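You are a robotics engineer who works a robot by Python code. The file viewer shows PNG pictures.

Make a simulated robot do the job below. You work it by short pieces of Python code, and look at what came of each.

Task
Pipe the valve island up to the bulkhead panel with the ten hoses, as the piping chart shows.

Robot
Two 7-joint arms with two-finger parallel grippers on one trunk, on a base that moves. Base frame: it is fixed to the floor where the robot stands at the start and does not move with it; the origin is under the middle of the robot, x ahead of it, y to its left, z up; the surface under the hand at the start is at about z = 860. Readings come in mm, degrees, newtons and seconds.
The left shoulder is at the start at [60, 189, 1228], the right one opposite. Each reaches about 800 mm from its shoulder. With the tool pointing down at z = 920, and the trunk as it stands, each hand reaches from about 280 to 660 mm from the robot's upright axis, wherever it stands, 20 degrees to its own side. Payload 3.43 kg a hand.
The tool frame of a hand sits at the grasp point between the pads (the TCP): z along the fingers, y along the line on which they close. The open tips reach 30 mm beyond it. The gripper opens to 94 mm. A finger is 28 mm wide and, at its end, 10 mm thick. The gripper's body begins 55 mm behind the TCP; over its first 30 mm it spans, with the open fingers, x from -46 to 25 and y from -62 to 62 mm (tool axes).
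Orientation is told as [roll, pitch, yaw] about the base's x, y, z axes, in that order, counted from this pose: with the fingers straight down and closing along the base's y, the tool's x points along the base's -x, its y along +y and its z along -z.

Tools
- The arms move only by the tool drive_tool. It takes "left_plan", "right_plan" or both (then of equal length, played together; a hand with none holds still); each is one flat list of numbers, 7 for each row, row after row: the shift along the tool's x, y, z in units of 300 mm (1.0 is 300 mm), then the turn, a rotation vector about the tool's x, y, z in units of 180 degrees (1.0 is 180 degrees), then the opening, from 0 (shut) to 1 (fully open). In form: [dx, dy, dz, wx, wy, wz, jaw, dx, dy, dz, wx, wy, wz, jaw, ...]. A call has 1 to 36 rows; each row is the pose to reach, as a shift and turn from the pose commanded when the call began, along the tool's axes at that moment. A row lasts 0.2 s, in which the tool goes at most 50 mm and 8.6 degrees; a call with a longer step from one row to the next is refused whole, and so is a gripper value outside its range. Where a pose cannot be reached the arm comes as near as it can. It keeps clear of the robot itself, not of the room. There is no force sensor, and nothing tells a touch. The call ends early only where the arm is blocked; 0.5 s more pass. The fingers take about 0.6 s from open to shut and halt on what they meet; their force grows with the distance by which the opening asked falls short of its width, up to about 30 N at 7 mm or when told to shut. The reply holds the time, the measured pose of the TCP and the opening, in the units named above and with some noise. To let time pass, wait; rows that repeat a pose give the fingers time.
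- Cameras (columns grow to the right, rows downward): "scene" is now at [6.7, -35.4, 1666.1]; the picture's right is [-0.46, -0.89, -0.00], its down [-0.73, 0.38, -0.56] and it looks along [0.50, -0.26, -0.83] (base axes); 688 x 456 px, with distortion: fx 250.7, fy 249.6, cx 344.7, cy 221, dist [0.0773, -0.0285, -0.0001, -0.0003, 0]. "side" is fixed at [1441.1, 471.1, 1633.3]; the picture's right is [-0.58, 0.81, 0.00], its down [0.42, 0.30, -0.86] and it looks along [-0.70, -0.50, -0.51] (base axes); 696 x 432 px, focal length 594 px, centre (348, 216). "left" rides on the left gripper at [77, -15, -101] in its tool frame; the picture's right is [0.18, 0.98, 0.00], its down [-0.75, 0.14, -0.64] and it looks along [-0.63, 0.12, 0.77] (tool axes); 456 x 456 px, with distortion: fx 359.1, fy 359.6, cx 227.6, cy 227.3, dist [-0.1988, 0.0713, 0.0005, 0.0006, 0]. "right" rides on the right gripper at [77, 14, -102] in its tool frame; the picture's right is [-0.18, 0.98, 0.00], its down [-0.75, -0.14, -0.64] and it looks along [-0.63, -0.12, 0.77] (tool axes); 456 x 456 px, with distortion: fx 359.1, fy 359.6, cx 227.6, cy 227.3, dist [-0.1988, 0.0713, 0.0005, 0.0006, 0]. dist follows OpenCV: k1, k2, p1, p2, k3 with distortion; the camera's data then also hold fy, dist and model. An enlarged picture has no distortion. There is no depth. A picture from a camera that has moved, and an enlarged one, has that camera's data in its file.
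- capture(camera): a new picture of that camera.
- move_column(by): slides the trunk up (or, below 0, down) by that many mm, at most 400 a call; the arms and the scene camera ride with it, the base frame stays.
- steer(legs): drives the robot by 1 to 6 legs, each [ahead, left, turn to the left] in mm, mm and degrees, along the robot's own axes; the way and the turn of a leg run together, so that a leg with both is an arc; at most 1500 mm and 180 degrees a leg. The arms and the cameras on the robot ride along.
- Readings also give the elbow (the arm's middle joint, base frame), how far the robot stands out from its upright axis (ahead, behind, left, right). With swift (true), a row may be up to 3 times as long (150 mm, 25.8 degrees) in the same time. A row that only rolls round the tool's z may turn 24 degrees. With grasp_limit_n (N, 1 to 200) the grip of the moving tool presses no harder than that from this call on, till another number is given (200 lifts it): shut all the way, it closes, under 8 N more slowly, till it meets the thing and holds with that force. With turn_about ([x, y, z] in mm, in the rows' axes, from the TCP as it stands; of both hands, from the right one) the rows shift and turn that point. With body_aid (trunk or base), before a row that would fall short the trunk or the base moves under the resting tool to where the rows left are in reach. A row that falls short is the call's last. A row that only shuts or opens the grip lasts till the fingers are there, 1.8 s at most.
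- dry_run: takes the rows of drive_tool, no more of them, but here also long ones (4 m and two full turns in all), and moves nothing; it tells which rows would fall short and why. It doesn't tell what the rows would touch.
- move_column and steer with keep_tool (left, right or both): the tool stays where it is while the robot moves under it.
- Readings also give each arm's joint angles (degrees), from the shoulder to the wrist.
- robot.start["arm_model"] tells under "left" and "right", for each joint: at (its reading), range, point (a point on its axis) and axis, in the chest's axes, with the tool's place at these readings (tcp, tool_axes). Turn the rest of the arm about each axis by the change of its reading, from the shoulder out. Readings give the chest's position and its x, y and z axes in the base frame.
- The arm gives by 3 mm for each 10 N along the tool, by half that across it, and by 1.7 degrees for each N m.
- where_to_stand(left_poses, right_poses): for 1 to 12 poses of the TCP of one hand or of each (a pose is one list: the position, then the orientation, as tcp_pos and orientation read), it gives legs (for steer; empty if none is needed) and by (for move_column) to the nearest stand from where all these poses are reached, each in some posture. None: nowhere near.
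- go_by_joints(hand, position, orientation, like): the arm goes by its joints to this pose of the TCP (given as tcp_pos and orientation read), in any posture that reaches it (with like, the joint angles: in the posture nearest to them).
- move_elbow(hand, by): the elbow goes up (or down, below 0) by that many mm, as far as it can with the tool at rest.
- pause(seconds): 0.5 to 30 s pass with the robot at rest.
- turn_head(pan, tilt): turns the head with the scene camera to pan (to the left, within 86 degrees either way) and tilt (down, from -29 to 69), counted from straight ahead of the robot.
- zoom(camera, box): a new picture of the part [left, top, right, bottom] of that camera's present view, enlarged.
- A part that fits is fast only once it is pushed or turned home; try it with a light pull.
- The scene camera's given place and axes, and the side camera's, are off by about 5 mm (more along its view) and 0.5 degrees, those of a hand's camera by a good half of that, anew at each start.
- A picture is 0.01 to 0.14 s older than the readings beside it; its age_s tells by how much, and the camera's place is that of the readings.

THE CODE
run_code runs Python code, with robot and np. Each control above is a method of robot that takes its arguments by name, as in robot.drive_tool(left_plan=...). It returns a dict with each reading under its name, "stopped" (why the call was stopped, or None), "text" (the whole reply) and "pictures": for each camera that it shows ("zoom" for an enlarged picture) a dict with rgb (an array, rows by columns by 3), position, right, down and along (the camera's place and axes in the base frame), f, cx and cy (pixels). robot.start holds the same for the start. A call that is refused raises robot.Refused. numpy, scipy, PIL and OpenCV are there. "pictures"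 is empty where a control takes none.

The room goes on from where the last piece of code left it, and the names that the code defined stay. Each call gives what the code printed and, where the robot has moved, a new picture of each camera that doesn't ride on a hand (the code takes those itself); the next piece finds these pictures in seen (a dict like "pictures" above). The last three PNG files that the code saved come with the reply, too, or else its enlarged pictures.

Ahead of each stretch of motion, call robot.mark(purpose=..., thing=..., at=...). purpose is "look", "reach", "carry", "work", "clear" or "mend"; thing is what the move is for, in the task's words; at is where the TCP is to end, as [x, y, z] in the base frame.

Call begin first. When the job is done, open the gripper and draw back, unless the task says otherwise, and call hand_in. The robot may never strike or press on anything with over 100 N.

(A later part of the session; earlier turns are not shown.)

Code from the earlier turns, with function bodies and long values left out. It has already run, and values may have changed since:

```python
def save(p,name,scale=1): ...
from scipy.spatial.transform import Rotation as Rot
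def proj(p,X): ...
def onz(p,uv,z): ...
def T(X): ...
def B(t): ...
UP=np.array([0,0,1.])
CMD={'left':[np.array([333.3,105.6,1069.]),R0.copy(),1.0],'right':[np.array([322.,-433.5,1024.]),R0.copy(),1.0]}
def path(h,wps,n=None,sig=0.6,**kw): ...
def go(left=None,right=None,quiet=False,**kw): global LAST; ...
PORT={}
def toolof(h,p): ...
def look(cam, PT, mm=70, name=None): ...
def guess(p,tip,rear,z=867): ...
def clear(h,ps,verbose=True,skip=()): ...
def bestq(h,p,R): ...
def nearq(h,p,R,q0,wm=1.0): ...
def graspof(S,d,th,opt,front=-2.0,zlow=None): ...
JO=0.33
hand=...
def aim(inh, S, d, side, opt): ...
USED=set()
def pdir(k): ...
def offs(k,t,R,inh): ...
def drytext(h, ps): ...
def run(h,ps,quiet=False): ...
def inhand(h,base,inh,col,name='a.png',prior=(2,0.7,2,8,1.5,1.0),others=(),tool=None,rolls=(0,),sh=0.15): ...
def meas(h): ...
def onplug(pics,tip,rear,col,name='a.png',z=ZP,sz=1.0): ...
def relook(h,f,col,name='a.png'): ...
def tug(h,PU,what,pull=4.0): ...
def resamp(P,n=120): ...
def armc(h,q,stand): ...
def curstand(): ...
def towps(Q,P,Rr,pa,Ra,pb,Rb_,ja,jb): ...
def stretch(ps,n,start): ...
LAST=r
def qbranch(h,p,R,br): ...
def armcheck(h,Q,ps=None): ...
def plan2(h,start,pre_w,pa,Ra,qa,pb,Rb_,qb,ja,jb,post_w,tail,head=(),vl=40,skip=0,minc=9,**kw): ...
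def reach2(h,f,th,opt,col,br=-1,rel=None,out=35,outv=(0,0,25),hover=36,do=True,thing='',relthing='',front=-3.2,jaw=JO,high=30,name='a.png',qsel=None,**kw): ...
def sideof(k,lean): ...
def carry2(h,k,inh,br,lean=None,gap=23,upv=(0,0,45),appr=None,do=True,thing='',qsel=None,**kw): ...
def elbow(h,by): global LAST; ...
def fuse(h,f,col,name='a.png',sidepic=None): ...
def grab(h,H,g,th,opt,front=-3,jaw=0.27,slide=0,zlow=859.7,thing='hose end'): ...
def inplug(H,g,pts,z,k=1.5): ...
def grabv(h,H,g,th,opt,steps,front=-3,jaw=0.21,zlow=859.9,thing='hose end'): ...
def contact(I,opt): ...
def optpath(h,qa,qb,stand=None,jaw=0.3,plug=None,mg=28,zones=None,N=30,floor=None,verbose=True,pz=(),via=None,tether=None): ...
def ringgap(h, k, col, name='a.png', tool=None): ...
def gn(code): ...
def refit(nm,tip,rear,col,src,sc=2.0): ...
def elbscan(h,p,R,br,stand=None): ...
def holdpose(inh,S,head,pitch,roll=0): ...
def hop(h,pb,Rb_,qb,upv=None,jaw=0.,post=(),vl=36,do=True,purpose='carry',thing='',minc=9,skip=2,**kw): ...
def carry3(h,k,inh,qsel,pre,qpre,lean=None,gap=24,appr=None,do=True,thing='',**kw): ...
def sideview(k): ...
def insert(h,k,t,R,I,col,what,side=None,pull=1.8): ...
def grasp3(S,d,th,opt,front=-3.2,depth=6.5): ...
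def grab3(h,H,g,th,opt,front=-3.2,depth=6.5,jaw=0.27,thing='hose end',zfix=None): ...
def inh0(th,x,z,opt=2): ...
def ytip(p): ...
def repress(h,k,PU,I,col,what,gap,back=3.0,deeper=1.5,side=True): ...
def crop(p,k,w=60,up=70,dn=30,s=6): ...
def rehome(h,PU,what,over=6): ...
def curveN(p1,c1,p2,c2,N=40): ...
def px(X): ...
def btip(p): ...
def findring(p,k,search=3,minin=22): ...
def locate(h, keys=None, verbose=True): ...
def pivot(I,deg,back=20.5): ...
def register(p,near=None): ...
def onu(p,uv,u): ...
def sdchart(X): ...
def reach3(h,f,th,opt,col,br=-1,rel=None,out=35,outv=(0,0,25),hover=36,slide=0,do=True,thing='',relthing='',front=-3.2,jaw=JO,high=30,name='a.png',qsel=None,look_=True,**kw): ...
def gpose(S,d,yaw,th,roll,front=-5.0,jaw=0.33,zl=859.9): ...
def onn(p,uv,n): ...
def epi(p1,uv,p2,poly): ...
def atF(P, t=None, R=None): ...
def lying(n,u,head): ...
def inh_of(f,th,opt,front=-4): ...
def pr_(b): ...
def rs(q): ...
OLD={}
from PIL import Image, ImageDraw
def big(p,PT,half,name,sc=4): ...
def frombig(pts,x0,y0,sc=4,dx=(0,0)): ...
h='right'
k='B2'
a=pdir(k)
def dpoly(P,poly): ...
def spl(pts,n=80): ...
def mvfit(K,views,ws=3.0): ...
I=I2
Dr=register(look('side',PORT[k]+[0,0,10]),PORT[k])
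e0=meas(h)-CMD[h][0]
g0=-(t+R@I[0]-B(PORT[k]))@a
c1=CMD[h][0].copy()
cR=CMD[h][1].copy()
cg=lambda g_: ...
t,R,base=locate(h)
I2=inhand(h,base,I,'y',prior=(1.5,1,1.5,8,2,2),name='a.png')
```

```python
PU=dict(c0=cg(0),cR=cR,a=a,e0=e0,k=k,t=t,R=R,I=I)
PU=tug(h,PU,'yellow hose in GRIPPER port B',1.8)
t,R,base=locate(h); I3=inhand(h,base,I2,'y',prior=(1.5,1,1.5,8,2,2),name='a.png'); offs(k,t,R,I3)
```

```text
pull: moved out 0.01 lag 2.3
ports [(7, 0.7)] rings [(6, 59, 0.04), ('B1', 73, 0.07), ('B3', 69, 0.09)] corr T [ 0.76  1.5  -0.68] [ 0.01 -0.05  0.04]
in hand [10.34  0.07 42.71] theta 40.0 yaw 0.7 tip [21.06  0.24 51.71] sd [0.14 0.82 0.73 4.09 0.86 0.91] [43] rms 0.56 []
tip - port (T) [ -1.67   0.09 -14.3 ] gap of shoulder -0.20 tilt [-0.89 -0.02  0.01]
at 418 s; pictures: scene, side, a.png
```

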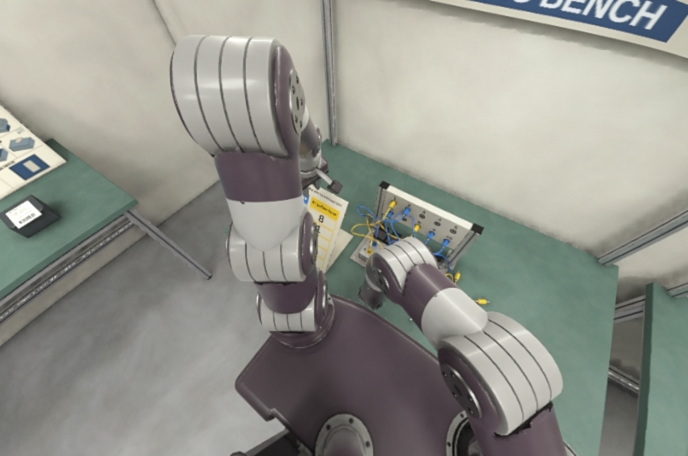

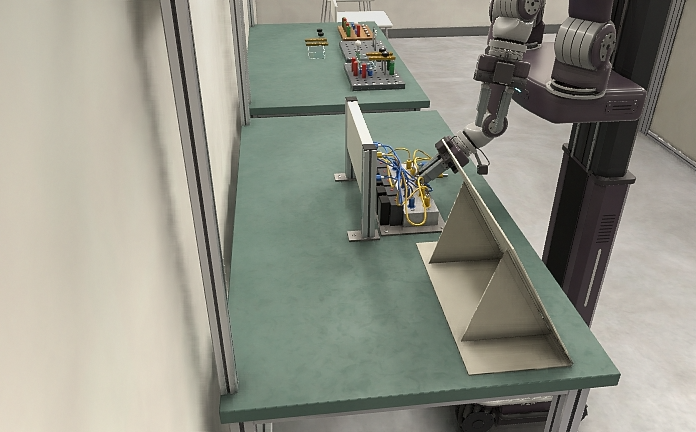

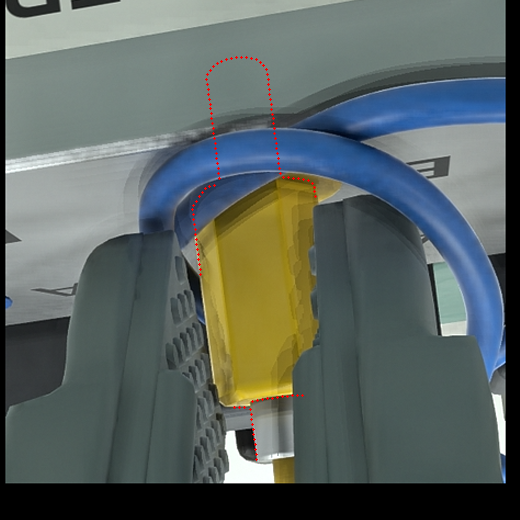

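```python
p1=look('scene',[350,-190,866],mm=100,name='a.png')
p2=look('side',[250,-130,880],mm=100,name='b.png')
bl_=robot.capture(camera='left')['pictures']['left']; save(bl_,'c.png')
```

```text
at 418 s; pictures: a.png, b.png, c.png
```

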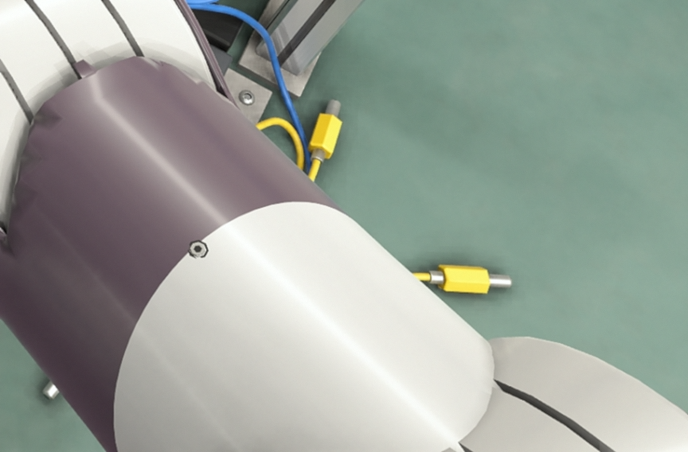

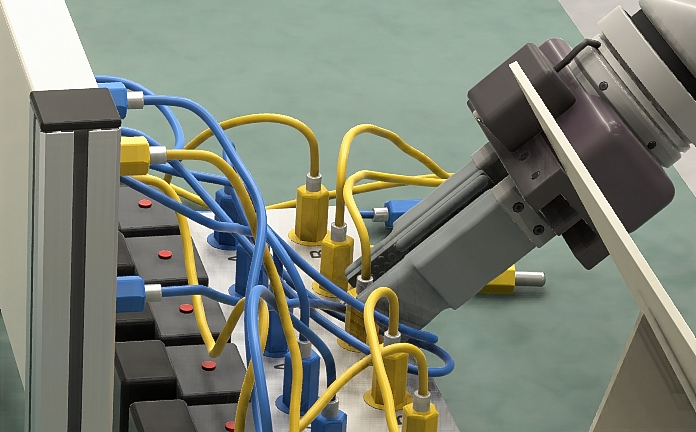

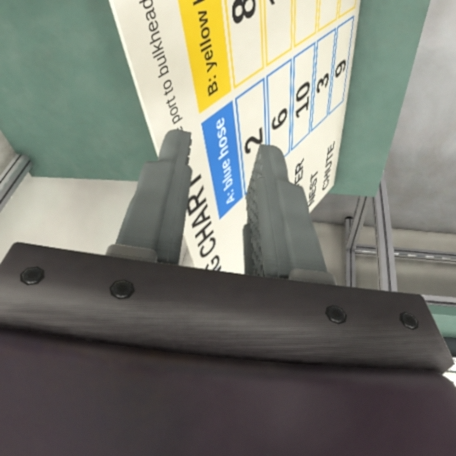

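```python
fB=onplug([p1],(512,282),(430,277),'y',name='a.png')
t_,R_=guess(p1,(335,100),(316,160),z=866); print(T(t_),T(R_[:,0]))
TH7=29
print(reach3(h,fB,TH7,2,'y',br=-1,rel=PU['rel'],out=40,outv=(0,0,45),front=-4,jaw=JO,hover=40,high=50,do=False,via=[(0.4,(255,-110,1070),(0.05,0.0,0.1))]))
```

```text
shoulder T [ 362.82 -263.59  866.02] head -58.2 pitch -2.1 roll 11.9 sd [0.57 0.35 0.99 7.45 1.14 0.49] sh [[0.0, 0.0]] [134] rms 0.66
[ 408.2  -155.96  866.  ] [1.  0.1 0. ]
  cost 106 {'chest': (-16, 0)} limits 39.0
 qa [-67.  34.  48.  92.  71. -47.  -8.] qb [-16.  36.  45.  83. 103. -29. -34.] 15 {} 
  right hand would fall short: row 4, 5 (row 4: the arm would meet the robot's body; short by 12.0 mm and 0.0 degrees; another posture of the arm reaches the last pose; wit
[[252.0, 36.0, 949.0], [228.0, 10.0, 1022.0], [270.0, -78.0, 1050.0], [322.0, -179.0, 1016.0], [347.0, -238.0, 953.0]]
None
at 418 s; pictures: scene, side, a.png
```

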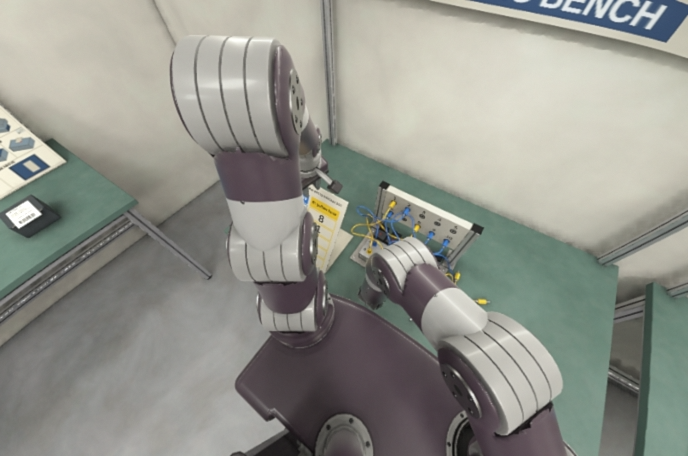

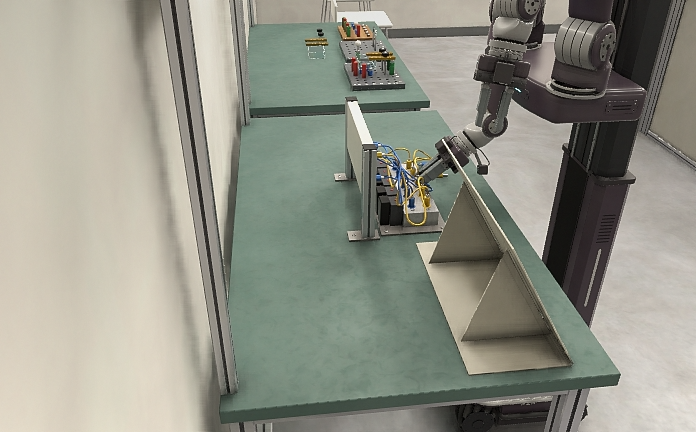

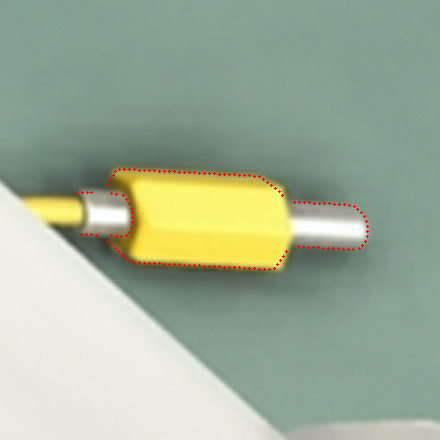

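```python
def reach4(h,f,th,opt,col,head,w,qsel,hover=40,high=40,front=-4,jaw=JO,do=True,thing='',relthing='',**kw):
    gp,gR=graspof(f['t'],f['R'][:,0],th,opt,front=front); pre=gp+UP*hover; pb=pre+UP*high
    pa,Ra,ja=w[-1][:3]; qa,m=nearq(h,pa,Ra,LAST[h+'_joint angles'],wm=0.1); qb=nearq(h,pb,gR,qsel)[0]
    ps,ok,Q=plan2(h,head[-1],w,pa,Ra,qa,pb,gR,qb,ja,jaw,[(pre,gR,jaw,0.7)],[(gp,gR,jaw)],head,skip=3,**kw)
    if not(do and ok): return None
    robot.mark(purpose='clear',thing=relthing,at=pa.tolist()); go(quiet=True,**{h:head})
    robot.mark(purpose='reach',thing=thing,at=gp.tolist()); r=run(h,ps); print('arm clearance',armc(h,r[h+'_joint angles'],curstand()))
    if r['stopped']: return None
    return relook(h,f,col,'a.png')
c0,cR=PU['rel']; head=[(c0,cR,0.),(c0,cR,0.24)]
Rup=lambda deg: Rot.from_rotvec(B([0,1,0])*np.radians(deg)).as_matrix()@cR
print(T(cR[:,2]).round(2),T(Rup(15)[:,2]).round(2))
w=[(c0-cR[:,2]*23,cR,0.24),(c0-cR[:,2]*25+B([2,0,52]),Rup(15),0.27)]
print(reach4(h,fB,TH7,2,'y',head,w,[-15,45,45,75,90,-28,-25],do=False,via=[(0.4,(270,-90,1065),(0.05,0.0,0.1))]))
```

```text
[ 0.76 -0.   -0.65] [ 0.56 -0.   -0.83]
  cost 97 {'zone0': (20, 0)} limits 41.0
 qa [-58.  33.  41.  94.  76. -29. -22.] qb [-16.  40.  41.  85. 100. -28. -29.] 15 {} 
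  every row is in reach
[[252.0, 36.0, 948.0], [237.0, 21.0, 1014.0], [266.0, -72.0, 1047.0], [318.0, -170.0, 1021.0], [346.0, -237.0, 953.0]]
None
at 418 s; pictures: scene, side
```

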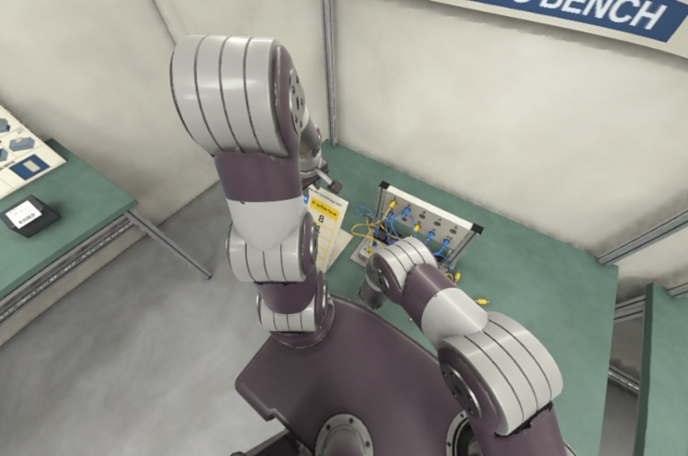

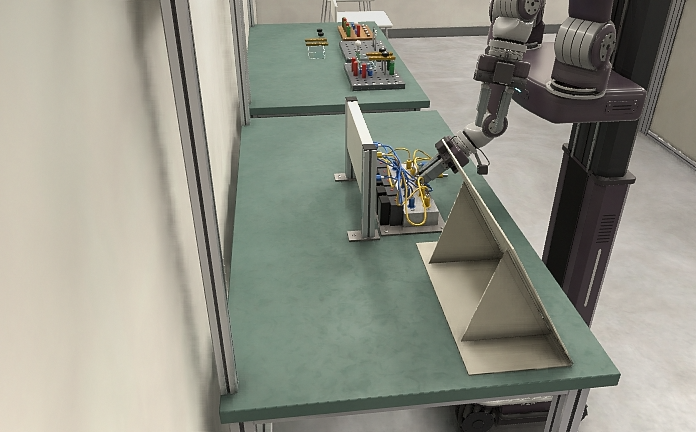

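```python
w=[(c0-cR[:,2]*23,cR,0.24),(c0-cR[:,2]*25+B([2,0,62]),Rup(15),0.27)]
res=reach4(h,fB,TH7,2,'y',head,w,[-15,45,45,75,90,-28,-25],via=[(0.4,(270,-90,1065),(0.05,0.0,0.1))],thing='free end of the NEST B hose',relthing='yellow hose in GRIPPER port B')
if res: H,g=res
p1=look('scene',[300,-100,900],mm=100,name='b.png')
p2=look('side',[280,-100,900],mm=100,name='c.png')
```

```text
cost 94 {'zone0': (21, 0)} limits 41.0
 qa [-58.  34.  37.  98.  76. -29. -22.] qb [-16.  40.  41.  85. 100. -28. -29.] 15 {} 
  every row is in reach
[[253.0, 36.0, 947.0], [247.0, 24.0, 1027.0], [283.0, -69.0, 1057.0], [327.0, -174.0, 1022.0], [347.0, -237.0, 953.0]]
right T [ 346.73 -239.3   933.3 ] err(T) [-0.04 -1.59 -0.08] rot [ 0.08  0.05 -0.  ] w 31.3 q [-16.3, 51.4, 32.6, 87.2, 89.9, -27.6, -18.5] t 422.7
arm clearance 83
shoulder T [ 360.65 -263.53  865.03] head -59.4 pitch -1.3 roll 55.0 sd [0.76 0.34 0.4  2.2  0.34 0.39] sh [[0.0, -0.0]] [160] rms 0.75
at 423 s; pictures: scene, side, a.png, b.png, c.png
```

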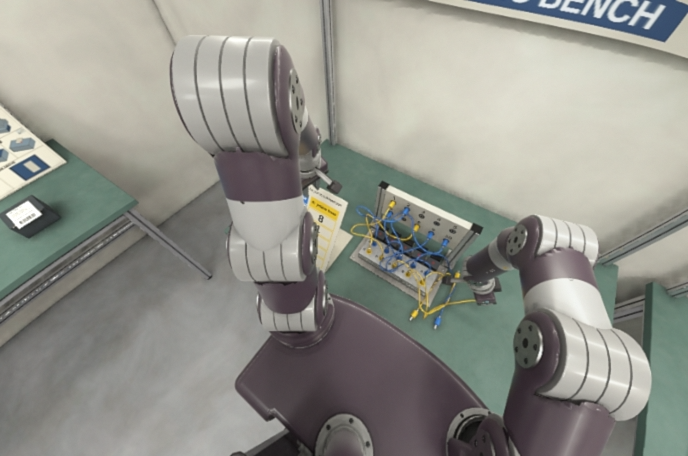

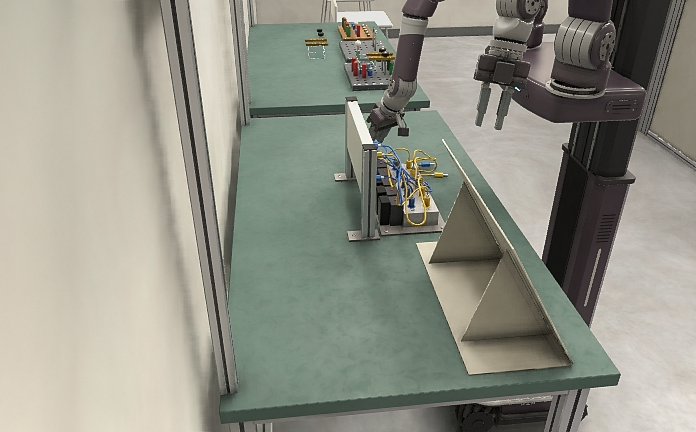

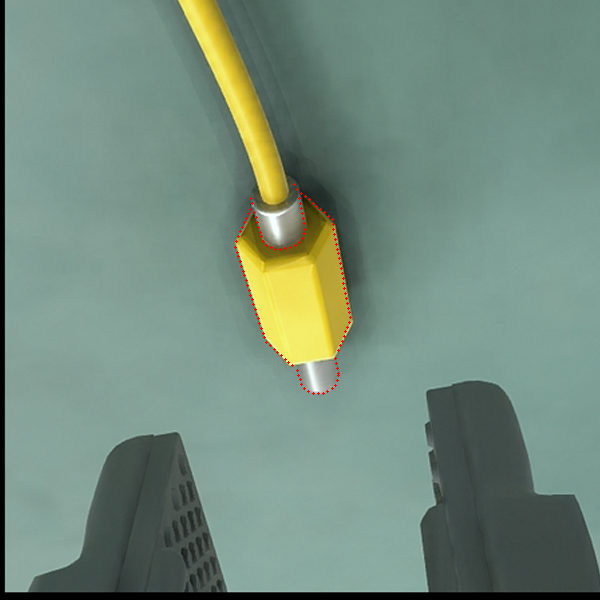

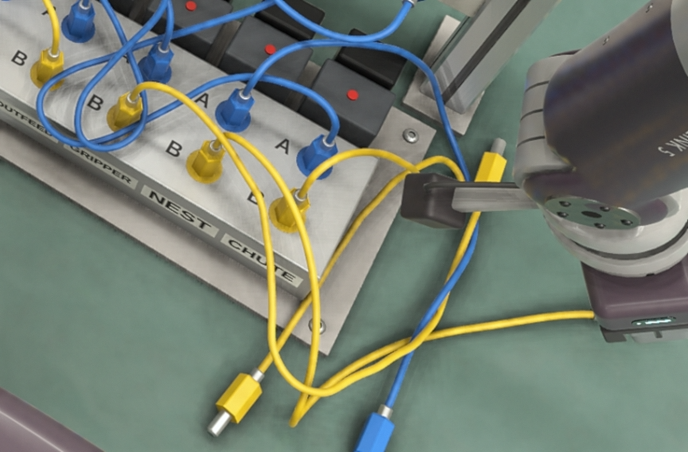

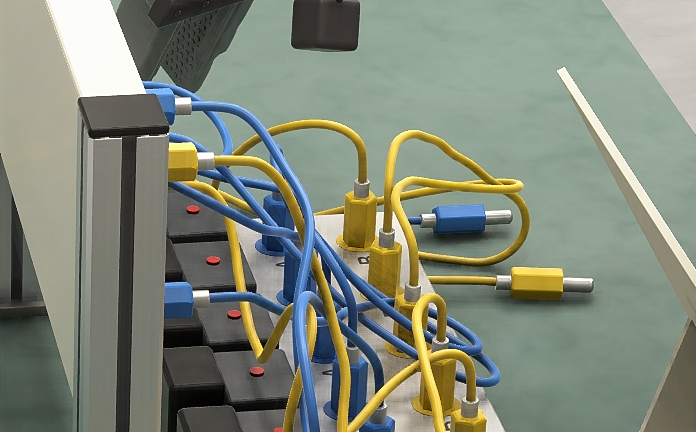

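```python
def bigxy(p,x0,y0,w_,h_,name,sc=4):
    im=Image.fromarray(p['rgb']).crop((x0,y0,x0+w_,y0+h_)).resize((w_*sc,h_*sc),Image.LANCZOS); dr=ImageDraw.Draw(im)
    for x in range((x0//20+1)*20,x0+w_,20): dr.line([((x-x0+.5)*sc,0),((x-x0+.5)*sc,8)],fill=(255,0,0)); dr.text(((x-x0)*sc-8,9),str(x),fill=(255,0,0))
    for y in range((y0//20+1)*20,y0+h_,20): dr.line([(0,(y-y0+.5)*sc),(8,(y-y0+.5)*sc)],fill=(255,0,0)); dr.text((10,(y-y0)*sc-4),str(y),fill=(255,0,0))
    im.save(name)
p1=look('scene',[290,-150,880],mm=100); bigxy(p1,200,80,320,320,'a.png',3)
bigxy(p2,300,100,300,220,'b.png',4)
base=robot.capture(camera=h)['pictures'][h]; save(base,'c.png')
```

```text
at 423 s; pictures: a.png, b.png, c.png
```

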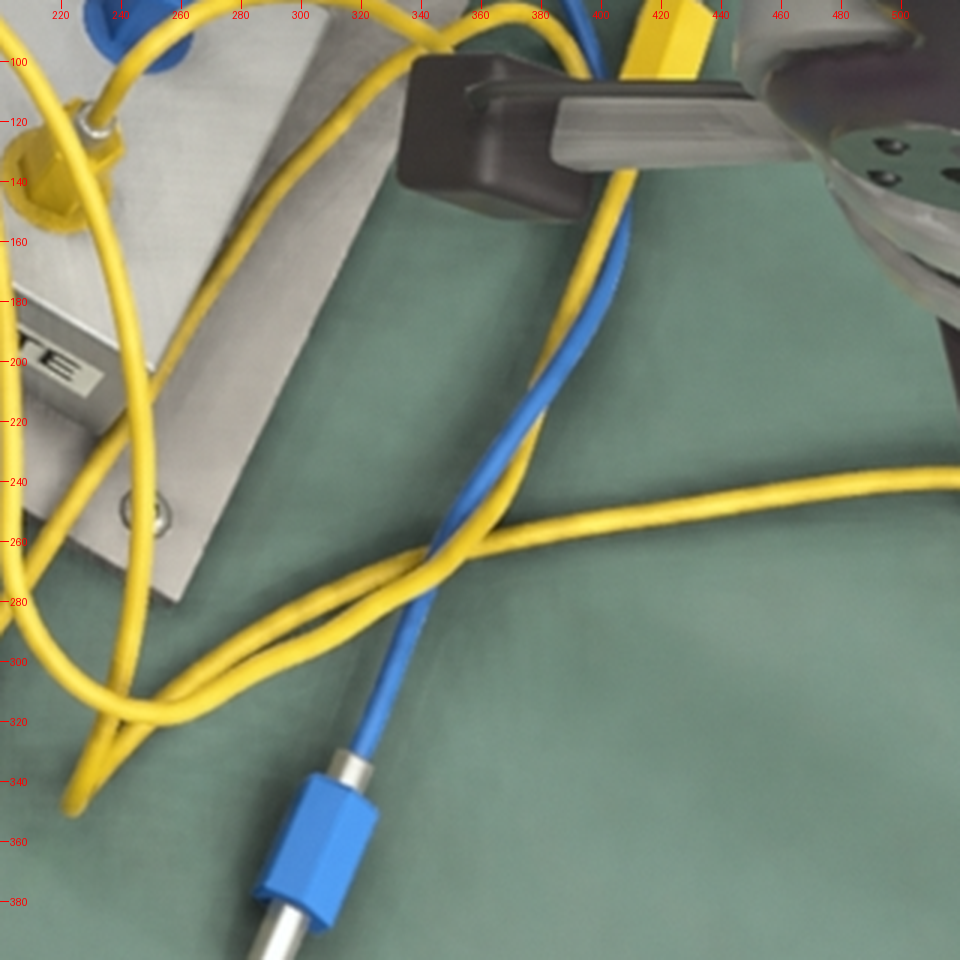

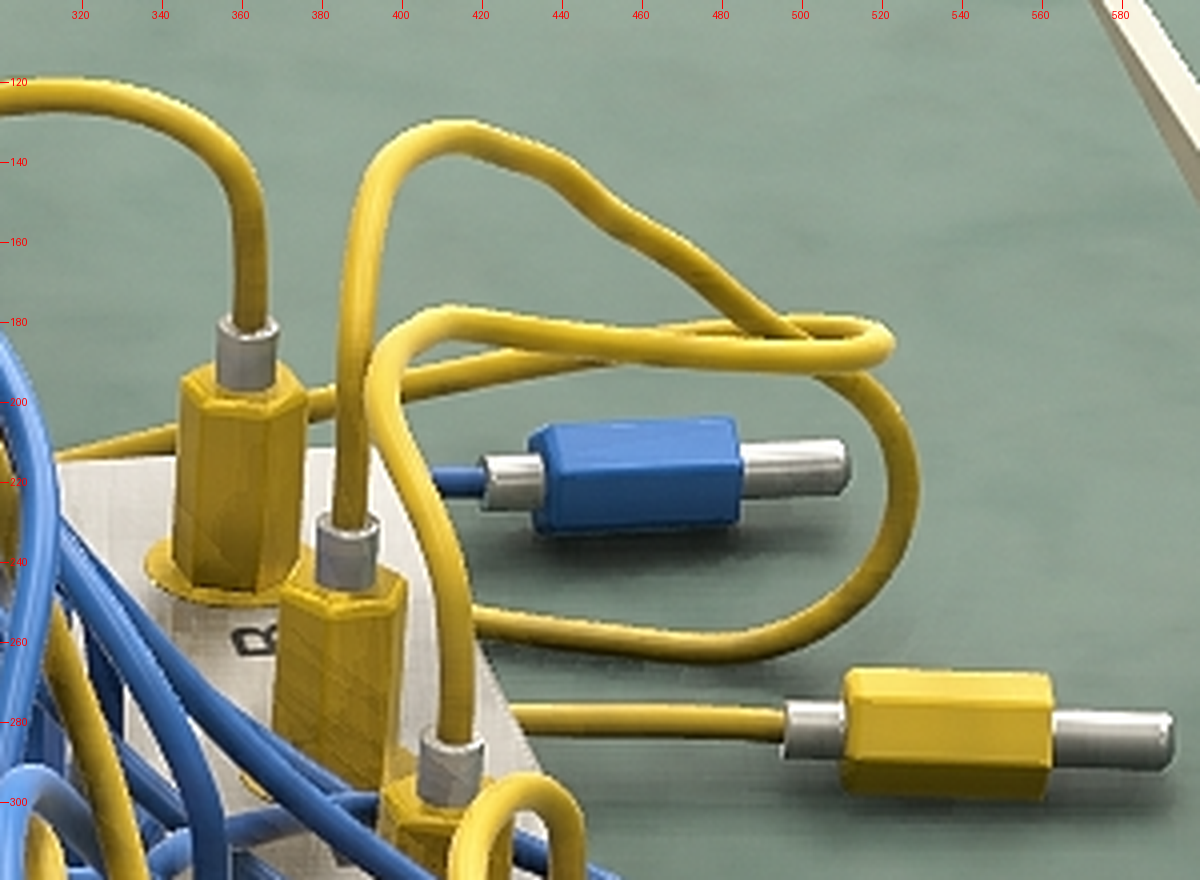

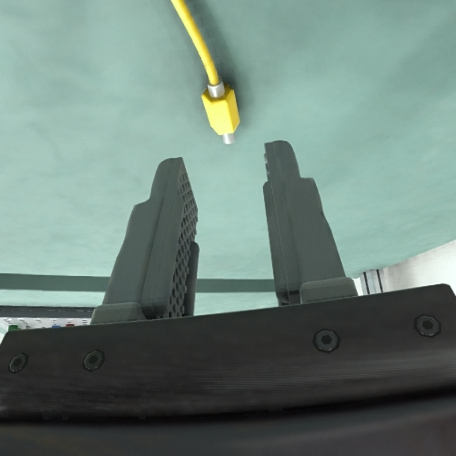

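```python
N7=look('scene',[400,80,1000],mm=100)
bigxy(OLD['p7'],180,110,440,320,'a.png',3); bigxy(N7,180,110,440,320,'b.png',3)
S7=look('side',[380,80,990],mm=100); bigxy(S7,200,80,300,280,'c.png',4)
```

```text
at 423 s; pictures: a.png, b.png, c.png
```

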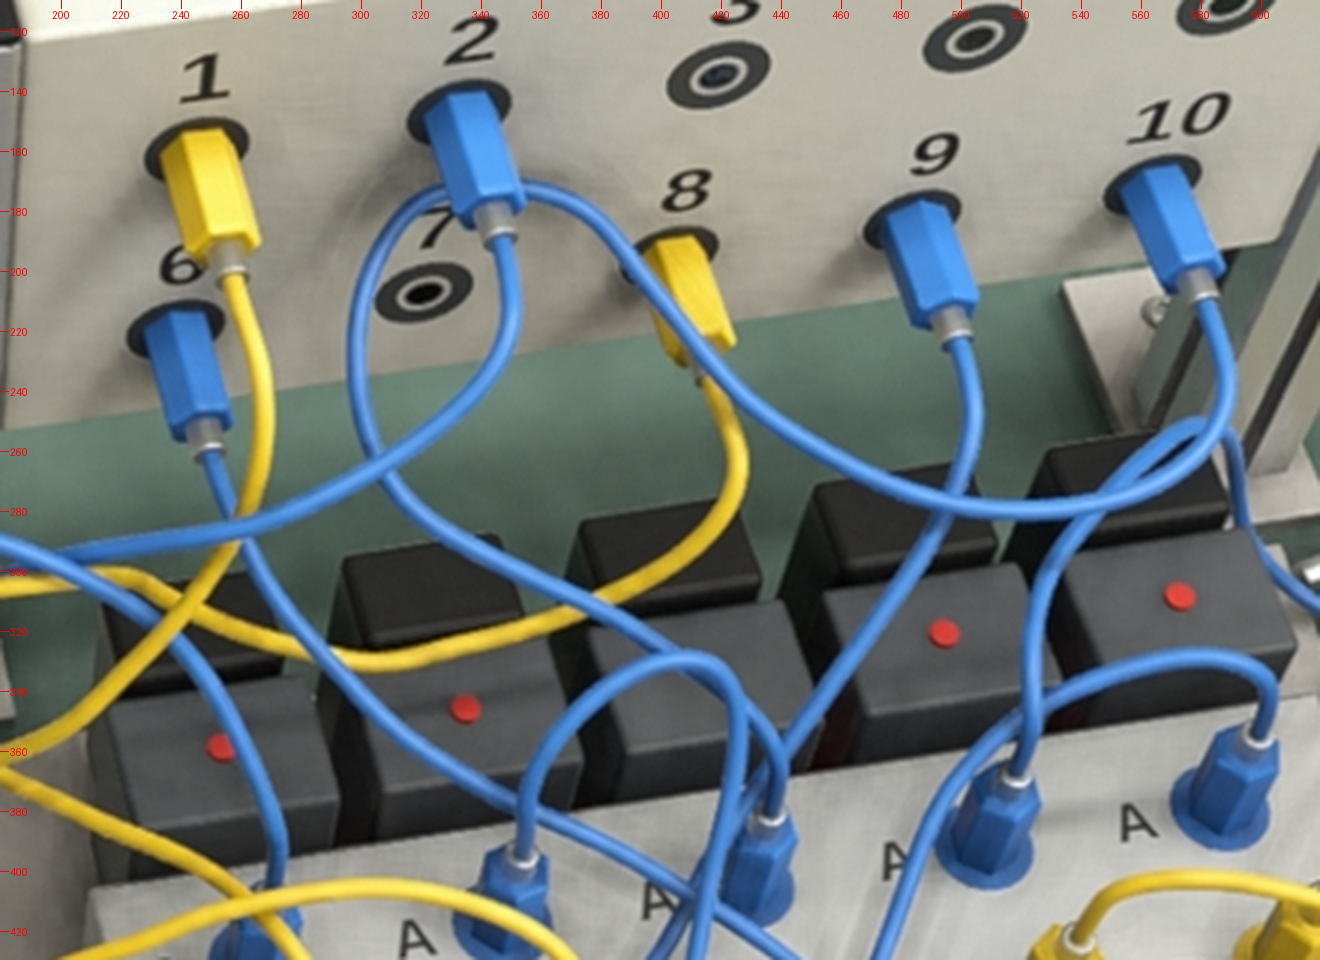

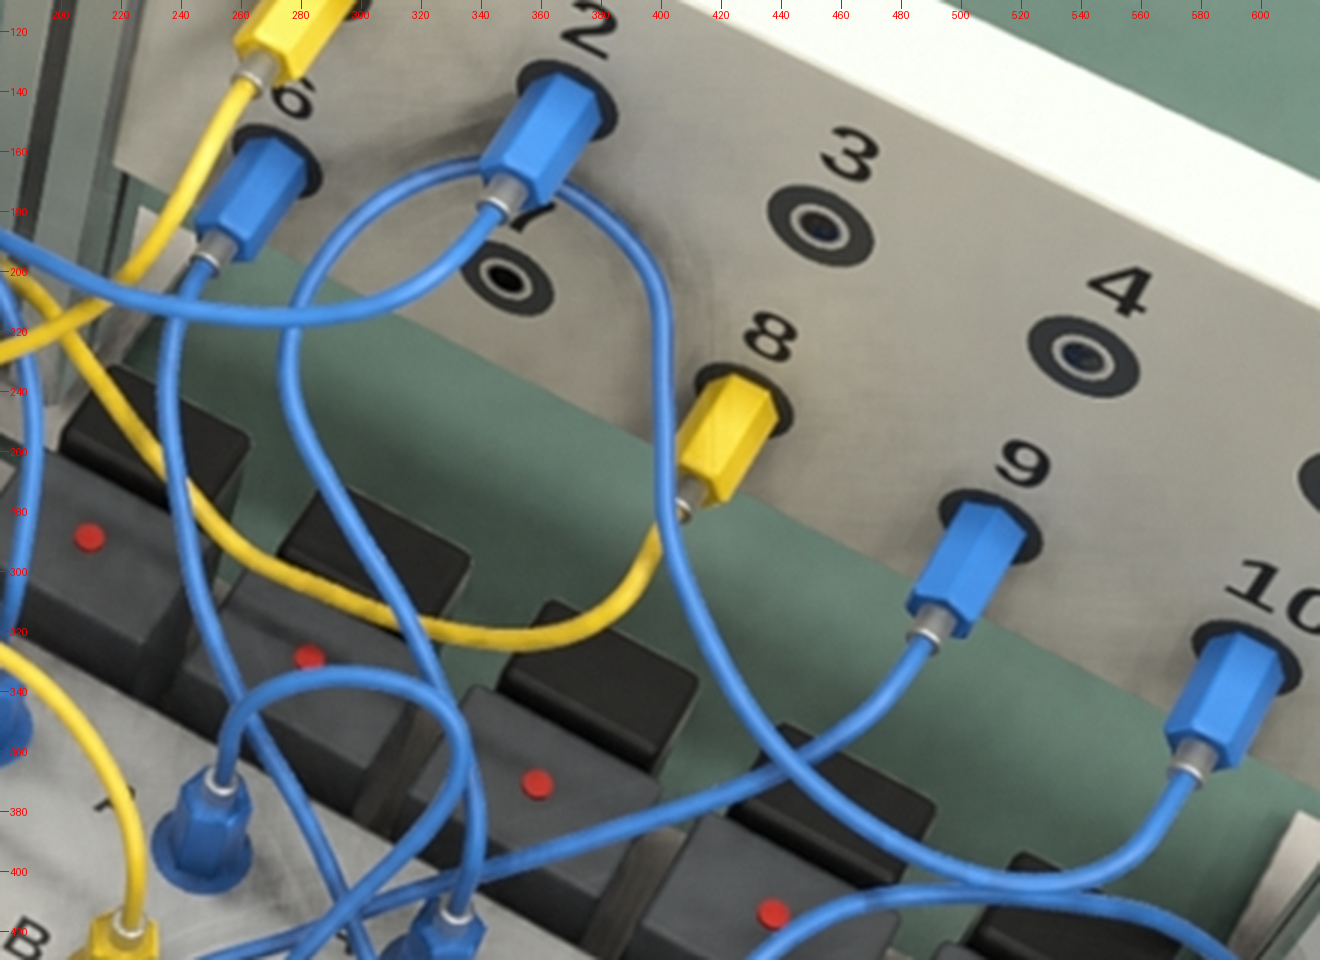

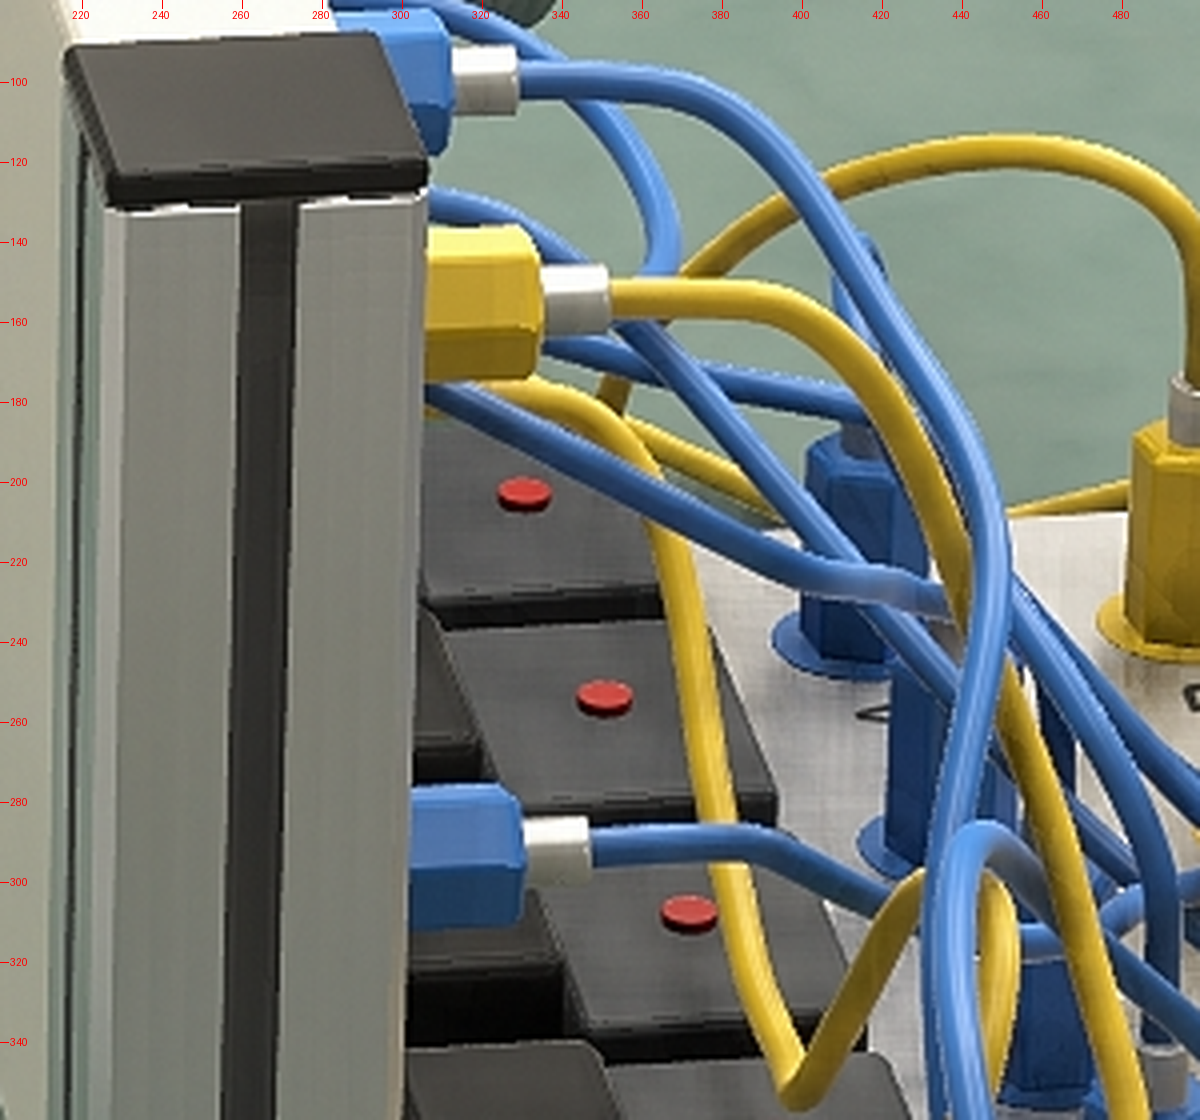

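```python
def fb3(pts): return frombig(pts,180,110,3)
def regshift(p,obs): return np.mean([fb3([uv])[0]-proj(p,B(PORT[k_]))[0] for k_,uv in obs],0)
so=regshift(OLD['p7'],[(7,(424,293)),(3,(718,75))]); sn=regshift(N7,[(7,(508,279)),(3,(821,226))]); print(so,sn)
oL=spl(fb3([(770,812),(776,760),(745,705),(660,645),(560,585),(450,535),(385,470),(358,380),(365,290),(400,220),(450,190),(525,188),(590,210),(650,285),(720,375),(800,440),(900,490),(1010,510),(1120,500),(1200,455),(1228,380),(1205,300)]))-so
nL=spl(fb3([(460,905),(477,830),(462,730),(415,630),(350,520),(295,420),(293,330),(330,250),(400,190),(480,165),(570,190),(635,240),(662,310),(664,420),(668,540),(715,660),(790,770),(890,845),(1000,880),(1090,875),(1150,835),(1188,780)]))-sn
KL=curveN(OLD['p7'],oL,N7,nL,N=44)
o2_=spl(fb3([(500,242),(512,300),(495,365),(440,425),(360,478),(260,522),(160,542),(60,555)]))-so
n2_=spl(fb3([(495,215),(460,258),(400,298),(320,317),(220,314),(120,294),(50,267),(0,240)]))-sn
KP2=curveN(OLD['p7'],o2_,N7,n2_,N=16)
print(KL.round().astype(int).tolist()); print(KP2.round().astype(int).tolist())
```

```text
[1.11 1.38] [ 0.19 -0.96]
mean miss 0.5068591025194488
mean miss 0.16261377191977622
[[324, 39, 944], [327, 41, 953], [332, 44, 960], [338, 50, 965], [343, 57, 969], [347, 64, 973], [349, 71, 980], [351, 78, 986], [354, 85, 990], [357, 93, 994], [360, 101, 999], [364, 108, 1004], [370, 113, 1009], [377, 116, 1014], [385, 117, 1019], [394, 115, 1023], [402, 112, 1026], [410, 107, 1028], [416, 100, 1029], [421, 93, 1027], [425, 85, 1023], [427, 76, 1019], [423, 67, 1018], [417, 61, 1017], [411, 55, 1012], [405, 50, 1007], [397, 46, 1004], [389, 42, 1001], [382, 36, 999], [375, 30, 997], [369, 23, 994], [364, 15, 992], [359, 7, 991], [354, 0, 993], [349, -7, 997], [349, -16, 994], [351, -23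, 989], [354, -32, 986], [355, -41, 987], [359, -49, 989], [365, -56, 989], [373, -61, 990], [382, -64, 990], [391, -66, 989]]
[[393, 90, 1048], [384, 91, 1047], [375, 94, 1045], [368, 99, 1042], [364, 106, 1038], [361, 114, 1034], [359, 123, 1031], [357, 131, 1028], [356, 140, 1025], [357, 148, 1021], [360, 154, 1014], [365, 158, 1007], [369, 162, 1000], [373, 166, 993], [377, 173, 988], [374, 178, 993]]
at 423 s; pictures: none, as the robot has not moved
```

```python
def sdb(X,lo,hi):
    c=(np.array(lo)+np.array(hi))/2; e=(np.array(hi)-np.array(lo))/2; q=np.abs(X-c)-e
    return np.linalg.norm(np.maximum(q,0),axis=1)+np.minimum(q.max(1),0)
def handdist(h,p,R_,w,XT):
    X=(np.array([B(x) for x in XT])-p)@R_; g_=w/2; Xa=X.copy(); Xa[:,1]=np.abs(Xa[:,1]); s_=1 if h=='left' else -1
    fd=np.minimum(sdb(Xa,(-14,g_,10),(14,g_+10,30)),sdb(Xa,(-14,g_,-55),(14,g_+16,12)))
    bd=np.minimum(sdb(X,(-25,-62,-95),(25,62,-55)),sdb(X,(-46,-22,-90),(0,22,-55)))
    cd=np.linalg.norm(X-[84,-16*s_,-111],axis=1)-25
    return fd,np.minimum(bd,cd)
def plugpts(k_): return np.array([PORT[k_]-T(pdir(k_))*s_ for s_ in (0,8,16,24)])
KLd=resamp(KL,150); KP2d=resamp(KP2,60)
for th in (24,29,35,42):
    I_,gp,gR=inh_of(g,th,2,front=-3.8); a=pdir(7); out=[]
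    for lean in (-50,-41,-33,-25,-15):
        tp,tR=aim(I_,B(PORT[7]),a,sideof(7,lean),0); row=[]
        for nm,XT,r_ in (('loop',KLd,2),('h2',KP2d,2),('p2',plugpts(2),7.3),('p8',plugpts(8),7.3)):
            ds=[min(x.min() for x in handdist(h,tp-a*gg,tR,13.6,XT))-r_ for gg in (0,12,24,45)]; row.append('%s %s'%(nm,'/'.join('%.0f'%x for x in ds)))
        print(th,lean,'  '.join(row),{k_:v[0] for k_,v in clear(h,[(tp,tR,0.25)],False).items()},pr_(bestq(h,tp,tR)))
print(T(onz(p1,(200+310/3,80+850/3),866)),T(onz(p1,(200+275/3,80+960/3),866)))
```

```text
24 -50 loop -8/-7/-5/-7  h2 20/20/20/22  p2 16/17/21/35  p8 3/5/13/31 {('panel', 'tip'): 3.1, ('panel', 'body'): 10.2}  22/ 49
24 -41 loop -5/0/5/-6  h2 14/14/14/17  p2 9/11/18/35  p8 9/10/15/31 {('panel', 'tip'): 3.1, ('panel', 'body'): 10.2}  32/ 48
24 -33 loop -2/4/4/-6  h2 7/7/8/13  p2 3/8/17/35  p8 13/14/17/31 {('panel', 'tip'): 3.1, ('panel', 'body'): 10.2}  40/ 49
24 -25 loop -0/7/3/-7  h2 -0/0/2/9  p2 -4/6/16/35  p8 17/17/20/33 {('panel', 'tip'): 3.1, ('panel', 'body'): 10.2}  48/ 49
24 -15 loop 1/4/-1/-6  h2 -9/-8/-5/5  p2 -4/7/18/37  p8 20/21/24/35 {('panel', 'tip'): 3.1, ('panel', 'body'): 10.2}  44/ 25
29 -50 loop -8/-7/-4/-7  h2 20/20/20/22  p2 16/17/22/36  p8 3/6/14/31 {('panel', 'tip'): 3.2, ('panel', 'body'): 18.0}  22/ 50
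29 -41 loop -3/2/5/-6  h2 14/14/15/18  p2 9/13/20/36  p8 9/10/16/31 {('panel', 'tip'): 3.2, ('panel', 'body'): 18.0}  23/ 52
29 -33 loop -1/5/4/-6  h2 7/7/9/14  p2 3/10/19/36  p8 13/14/17/33 {('panel', 'tip'): 3.2, ('panel', 'body'): 18.0}  23/ 51
29 -25 loop 1/6/2/-7  h2 -0/0/3/11  p2 -1/9/19/37  p8 17/17/20/34 {('panel', 'tip'): 3.2, ('panel', 'body'): 18.0}  23/ 51
29 -15 loop 2/3/-2/-6  h2 -9/-7/-3/7  p2 -0/10/21/39  p8 20/22/25/34 {('panel', 'tip'): 3.2, ('panel', 'body'): 18.0}  46/ 48
35 -50 loop -8/-7/-3/-7  h2 20/20/21/22  p2 16/18/23/37  p8 3/7/15/32 {('panel', 'tip'): 3.2, ('panel', 'body'): 20.7}  10/ 49
35 -41 loop -3/3/5/-6  h2 14/14/15/18  p2 10/14/21/36  p8 9/10/16/33 {('panel', 'tip'): 3.2, ('panel', 'body'): 20.7}   6/ 48
35 -33 loop -0/6/4/-5  h2 7/8/9/15  p2 5/12/21/37  p8 13/14/18/33 {('panel', 'tip'): 3.2, ('panel', 'body'): 20.7}  -1/ 50
35 -25 loop 2/6/1/-6  h2 -0/1/4/12  p2 2/12/21/38  p8 17/17/21/33 {('panel', 'tip'): 3.2, ('panel', 'body'): 20.7}  12/ 51
35 -15 loop 3/3/-2/-6  h2 -8/-6/-2/8  p2 4/14/23/40  p8 20/22/26/34 {('panel', 'tip'): 3.2, ('panel', 'body'): 20.7}  36/ 49
42 -50 loop -8/-7/-0/-7  h2 20/20/21/22  p2 16/18/23/38  p8 4/9/16/32 {('panel', 'tip'): 3.3, ('panel', 'body'): 23.6}  -6/ 50
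42 -41 loop -1/5/5/-6  h2 14/14/15/19  p2 11/15/22/37  p8 9/11/17/32 {('panel', 'tip'): 3.3, ('panel', 'body'): 23.6}  -9/ 51
42 -33 loop 1/7/3/-5  h2 7/8/10/15  p2 7/14/22/38  p8 13/14/19/32 {('panel', 'tip'): 3.3, ('panel', 'body'): 23.6}   8/ 49
42 -25 loop 3/5/-0/-7  h2 0/2/5/12  p2 6/15/23/39  p8 17/18/22/33 {('panel', 'tip'): 3.3, ('panel', 'body'): 23.6}  11/ 49
42 -15 loop 3/2/-3/-6  h2 -7/-4/-0/10  p2 8/17/26/41  p8 20/23/26/34 {('panel', 'tip'): 3.3, ('panel', 'body'): 23.6}  23/ 50
[ 212.87 -159.26  866.  ] [ 191.58 -161.48  866.  ]
at 423 s; pictures: none, as the robot has not moved
```

```python
TH7=32
INH=grab(h,H,g,TH7,2,front=-3.3,jaw=0.3,thing='free end of the NEST B hose')
base=robot.capture(camera=h)['pictures'][h]; t_,R_=toolof(h,base); p1=look('scene',T(g['t']),mm=100)
INH=inhand(h,base,INH,'y',rolls=(0,10,20,30,40,50),prior=(2,1,2,20,2,2),others=[p1],tool=(t_,R_),sh=1.5); contact(INH,2)
```

```text
5 every row is in reach
right T [ 346.95 -237.6   893.2 ] err(T) [0.5 0.7 0.8] rot [-0.09  0.15  0.1 ] w 13.7 q [-18.0, 57.7, 37.4, 76.6, 90.3, -31.1, -16.2] t 424.3
in hand [-12.19   0.13  39.21] theta 33.1 yaw 0.3 tip [-23.93   0.21  46.85] sd [1.07 0.53 0.12 1.86 0.26 0.63] [70, 0] rms 0.66 [[0.0, 0.0]]
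axis above low corner 6.4, low corner at -26.7, contact to -16.9, front corner -3.8
at 424 s; pictures: scene, side, a.png
```

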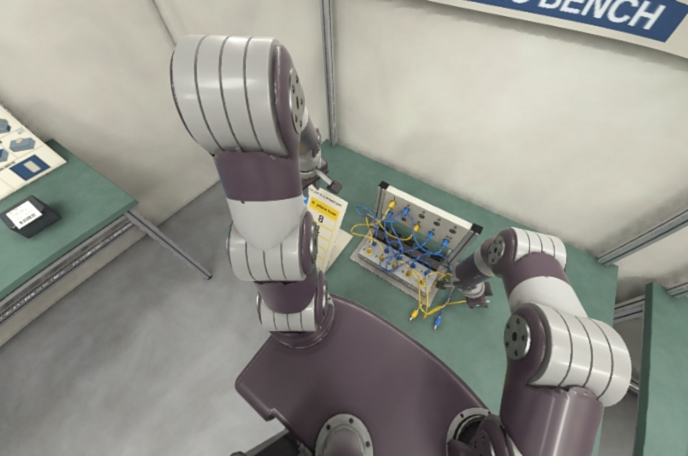

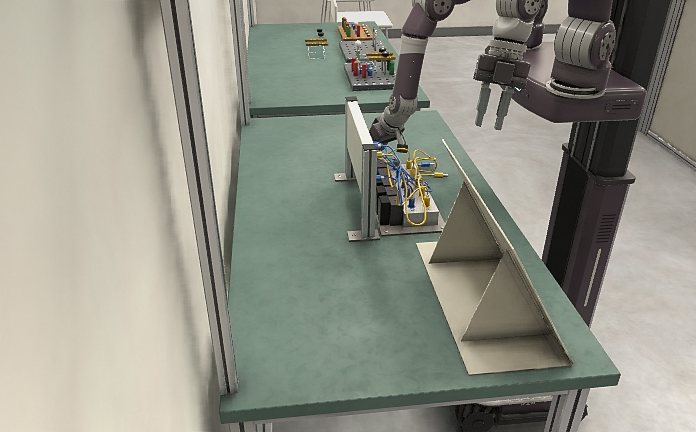

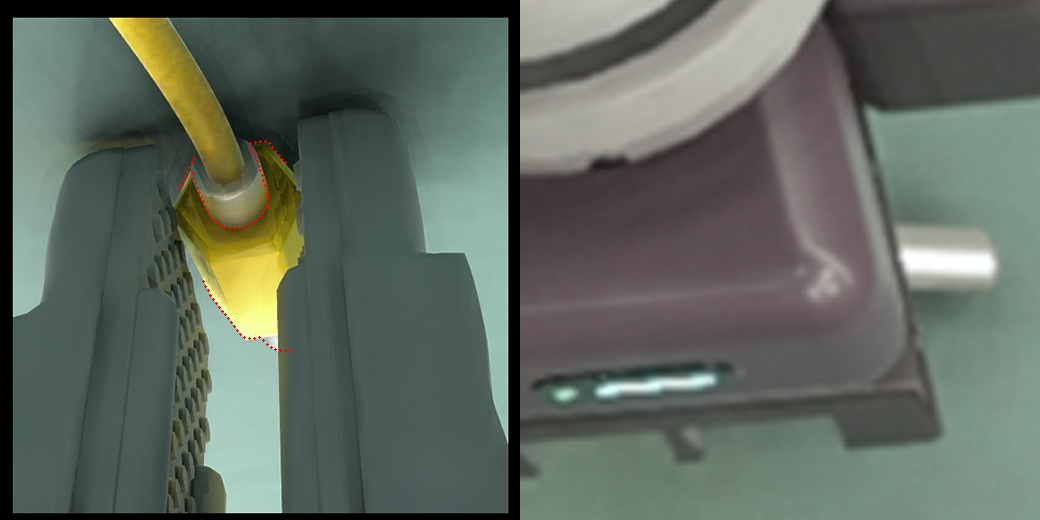

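```python
S0=T(CMD[h][0]+CMD[h][1]@INH[0]); print(S0)
for hd_end in (-60,-80,-100):
    wp=[holdpose(INH,S_,hh_,0) for S_,hh_ in [((354,-272,888),-60),((295,-310,898),-60+(hd_end+60)*0.3),((220,-335,900),-60+(hd_end+60)*0.7),((160,-325,908),hd_end)]]
    psw=path(h,[(p_,R__,0.) for p_,R__ in wp],vl=32)
    print(hd_end,len(psw),drytext(h,psw)[:200],[pr_(bestq(h,p_,R__)) for p_,R__ in wp],np.round(nearq(h,*wp[-1],LAST['right_joint angles'])[0]))
```

```text
[ 362.45 -264.99  865.61]
-60 10 every row is in reach [' 21/ 50', ' 11/ 49', ' 14/ 40', ' 13/ 34'] [-20.  34.  65. 107.  50. -45.  38.]
-80 10 every row is in reach [' 21/ 50', ' 13/ 51', ' 17/ 45', ' 21/ 39'] [-21.  34.  61. 101.  75. -34.  30.]
-100 9 every row is in reach [' 21/ 50', ' 15/ 49', ' 14/ 49', ' 25/ 45'] [-17.  41.  49. 100. 100. -30.  19.]
at 424 s; pictures: scene, side
```

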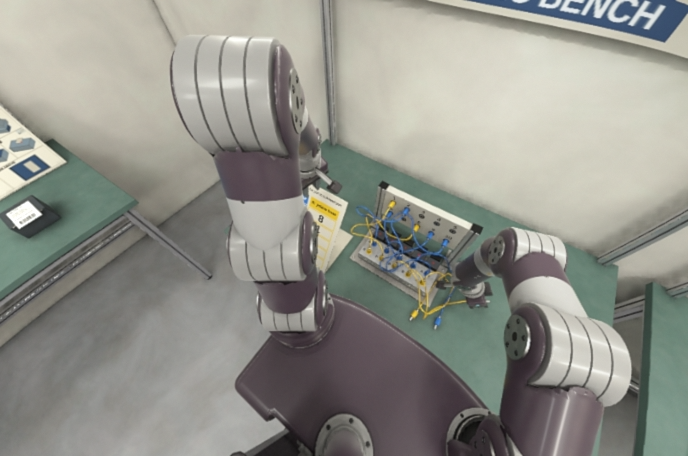

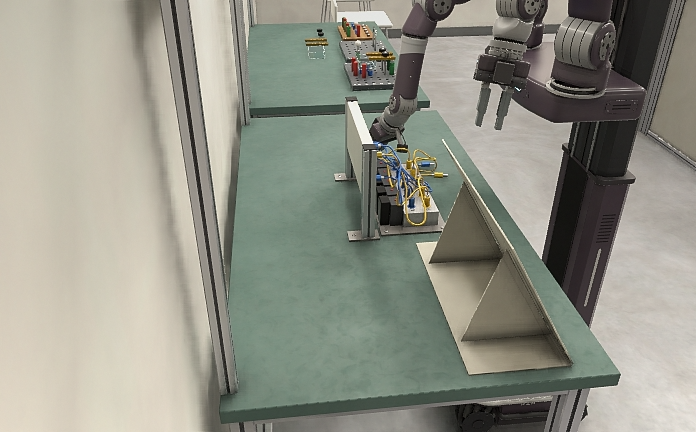

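```python
hd_end=-85
wp=[holdpose(INH,S_,hh_,0) for S_,hh_ in [((354,-272,888),-60),((295,-310,898),-67),((220,-338,902),-78),((158,-330,912),hd_end)]]
psw=path(h,[(p_,R__,0.) for p_,R__ in wp],vl=32); tx=drytext(h,psw); print(tx)
if tx.startswith('every'):
    robot.mark(purpose='carry',thing='NEST B hose, drawn out from under the other hoses',at=psw[-1][0].tolist()); r=run(h,psw)
p1=look('scene',[280,-140,890],mm=100,name='a.png')
p2=look('side',[230,-150,900],mm=100,name='b.png')
```

```text
every row is in reach
right T [ 153.45 -299.23  938.5 ] err(T) [-1.75 -0.72  0.29] rot [-0.32 -0.24 -0.01] w 13.7 q [-18.6, 30.9, 64.0, 98.3, 81.8, -32.8, 25.3] t 426.7
at 427 s; pictures: scene, side, a.png, b.png
```

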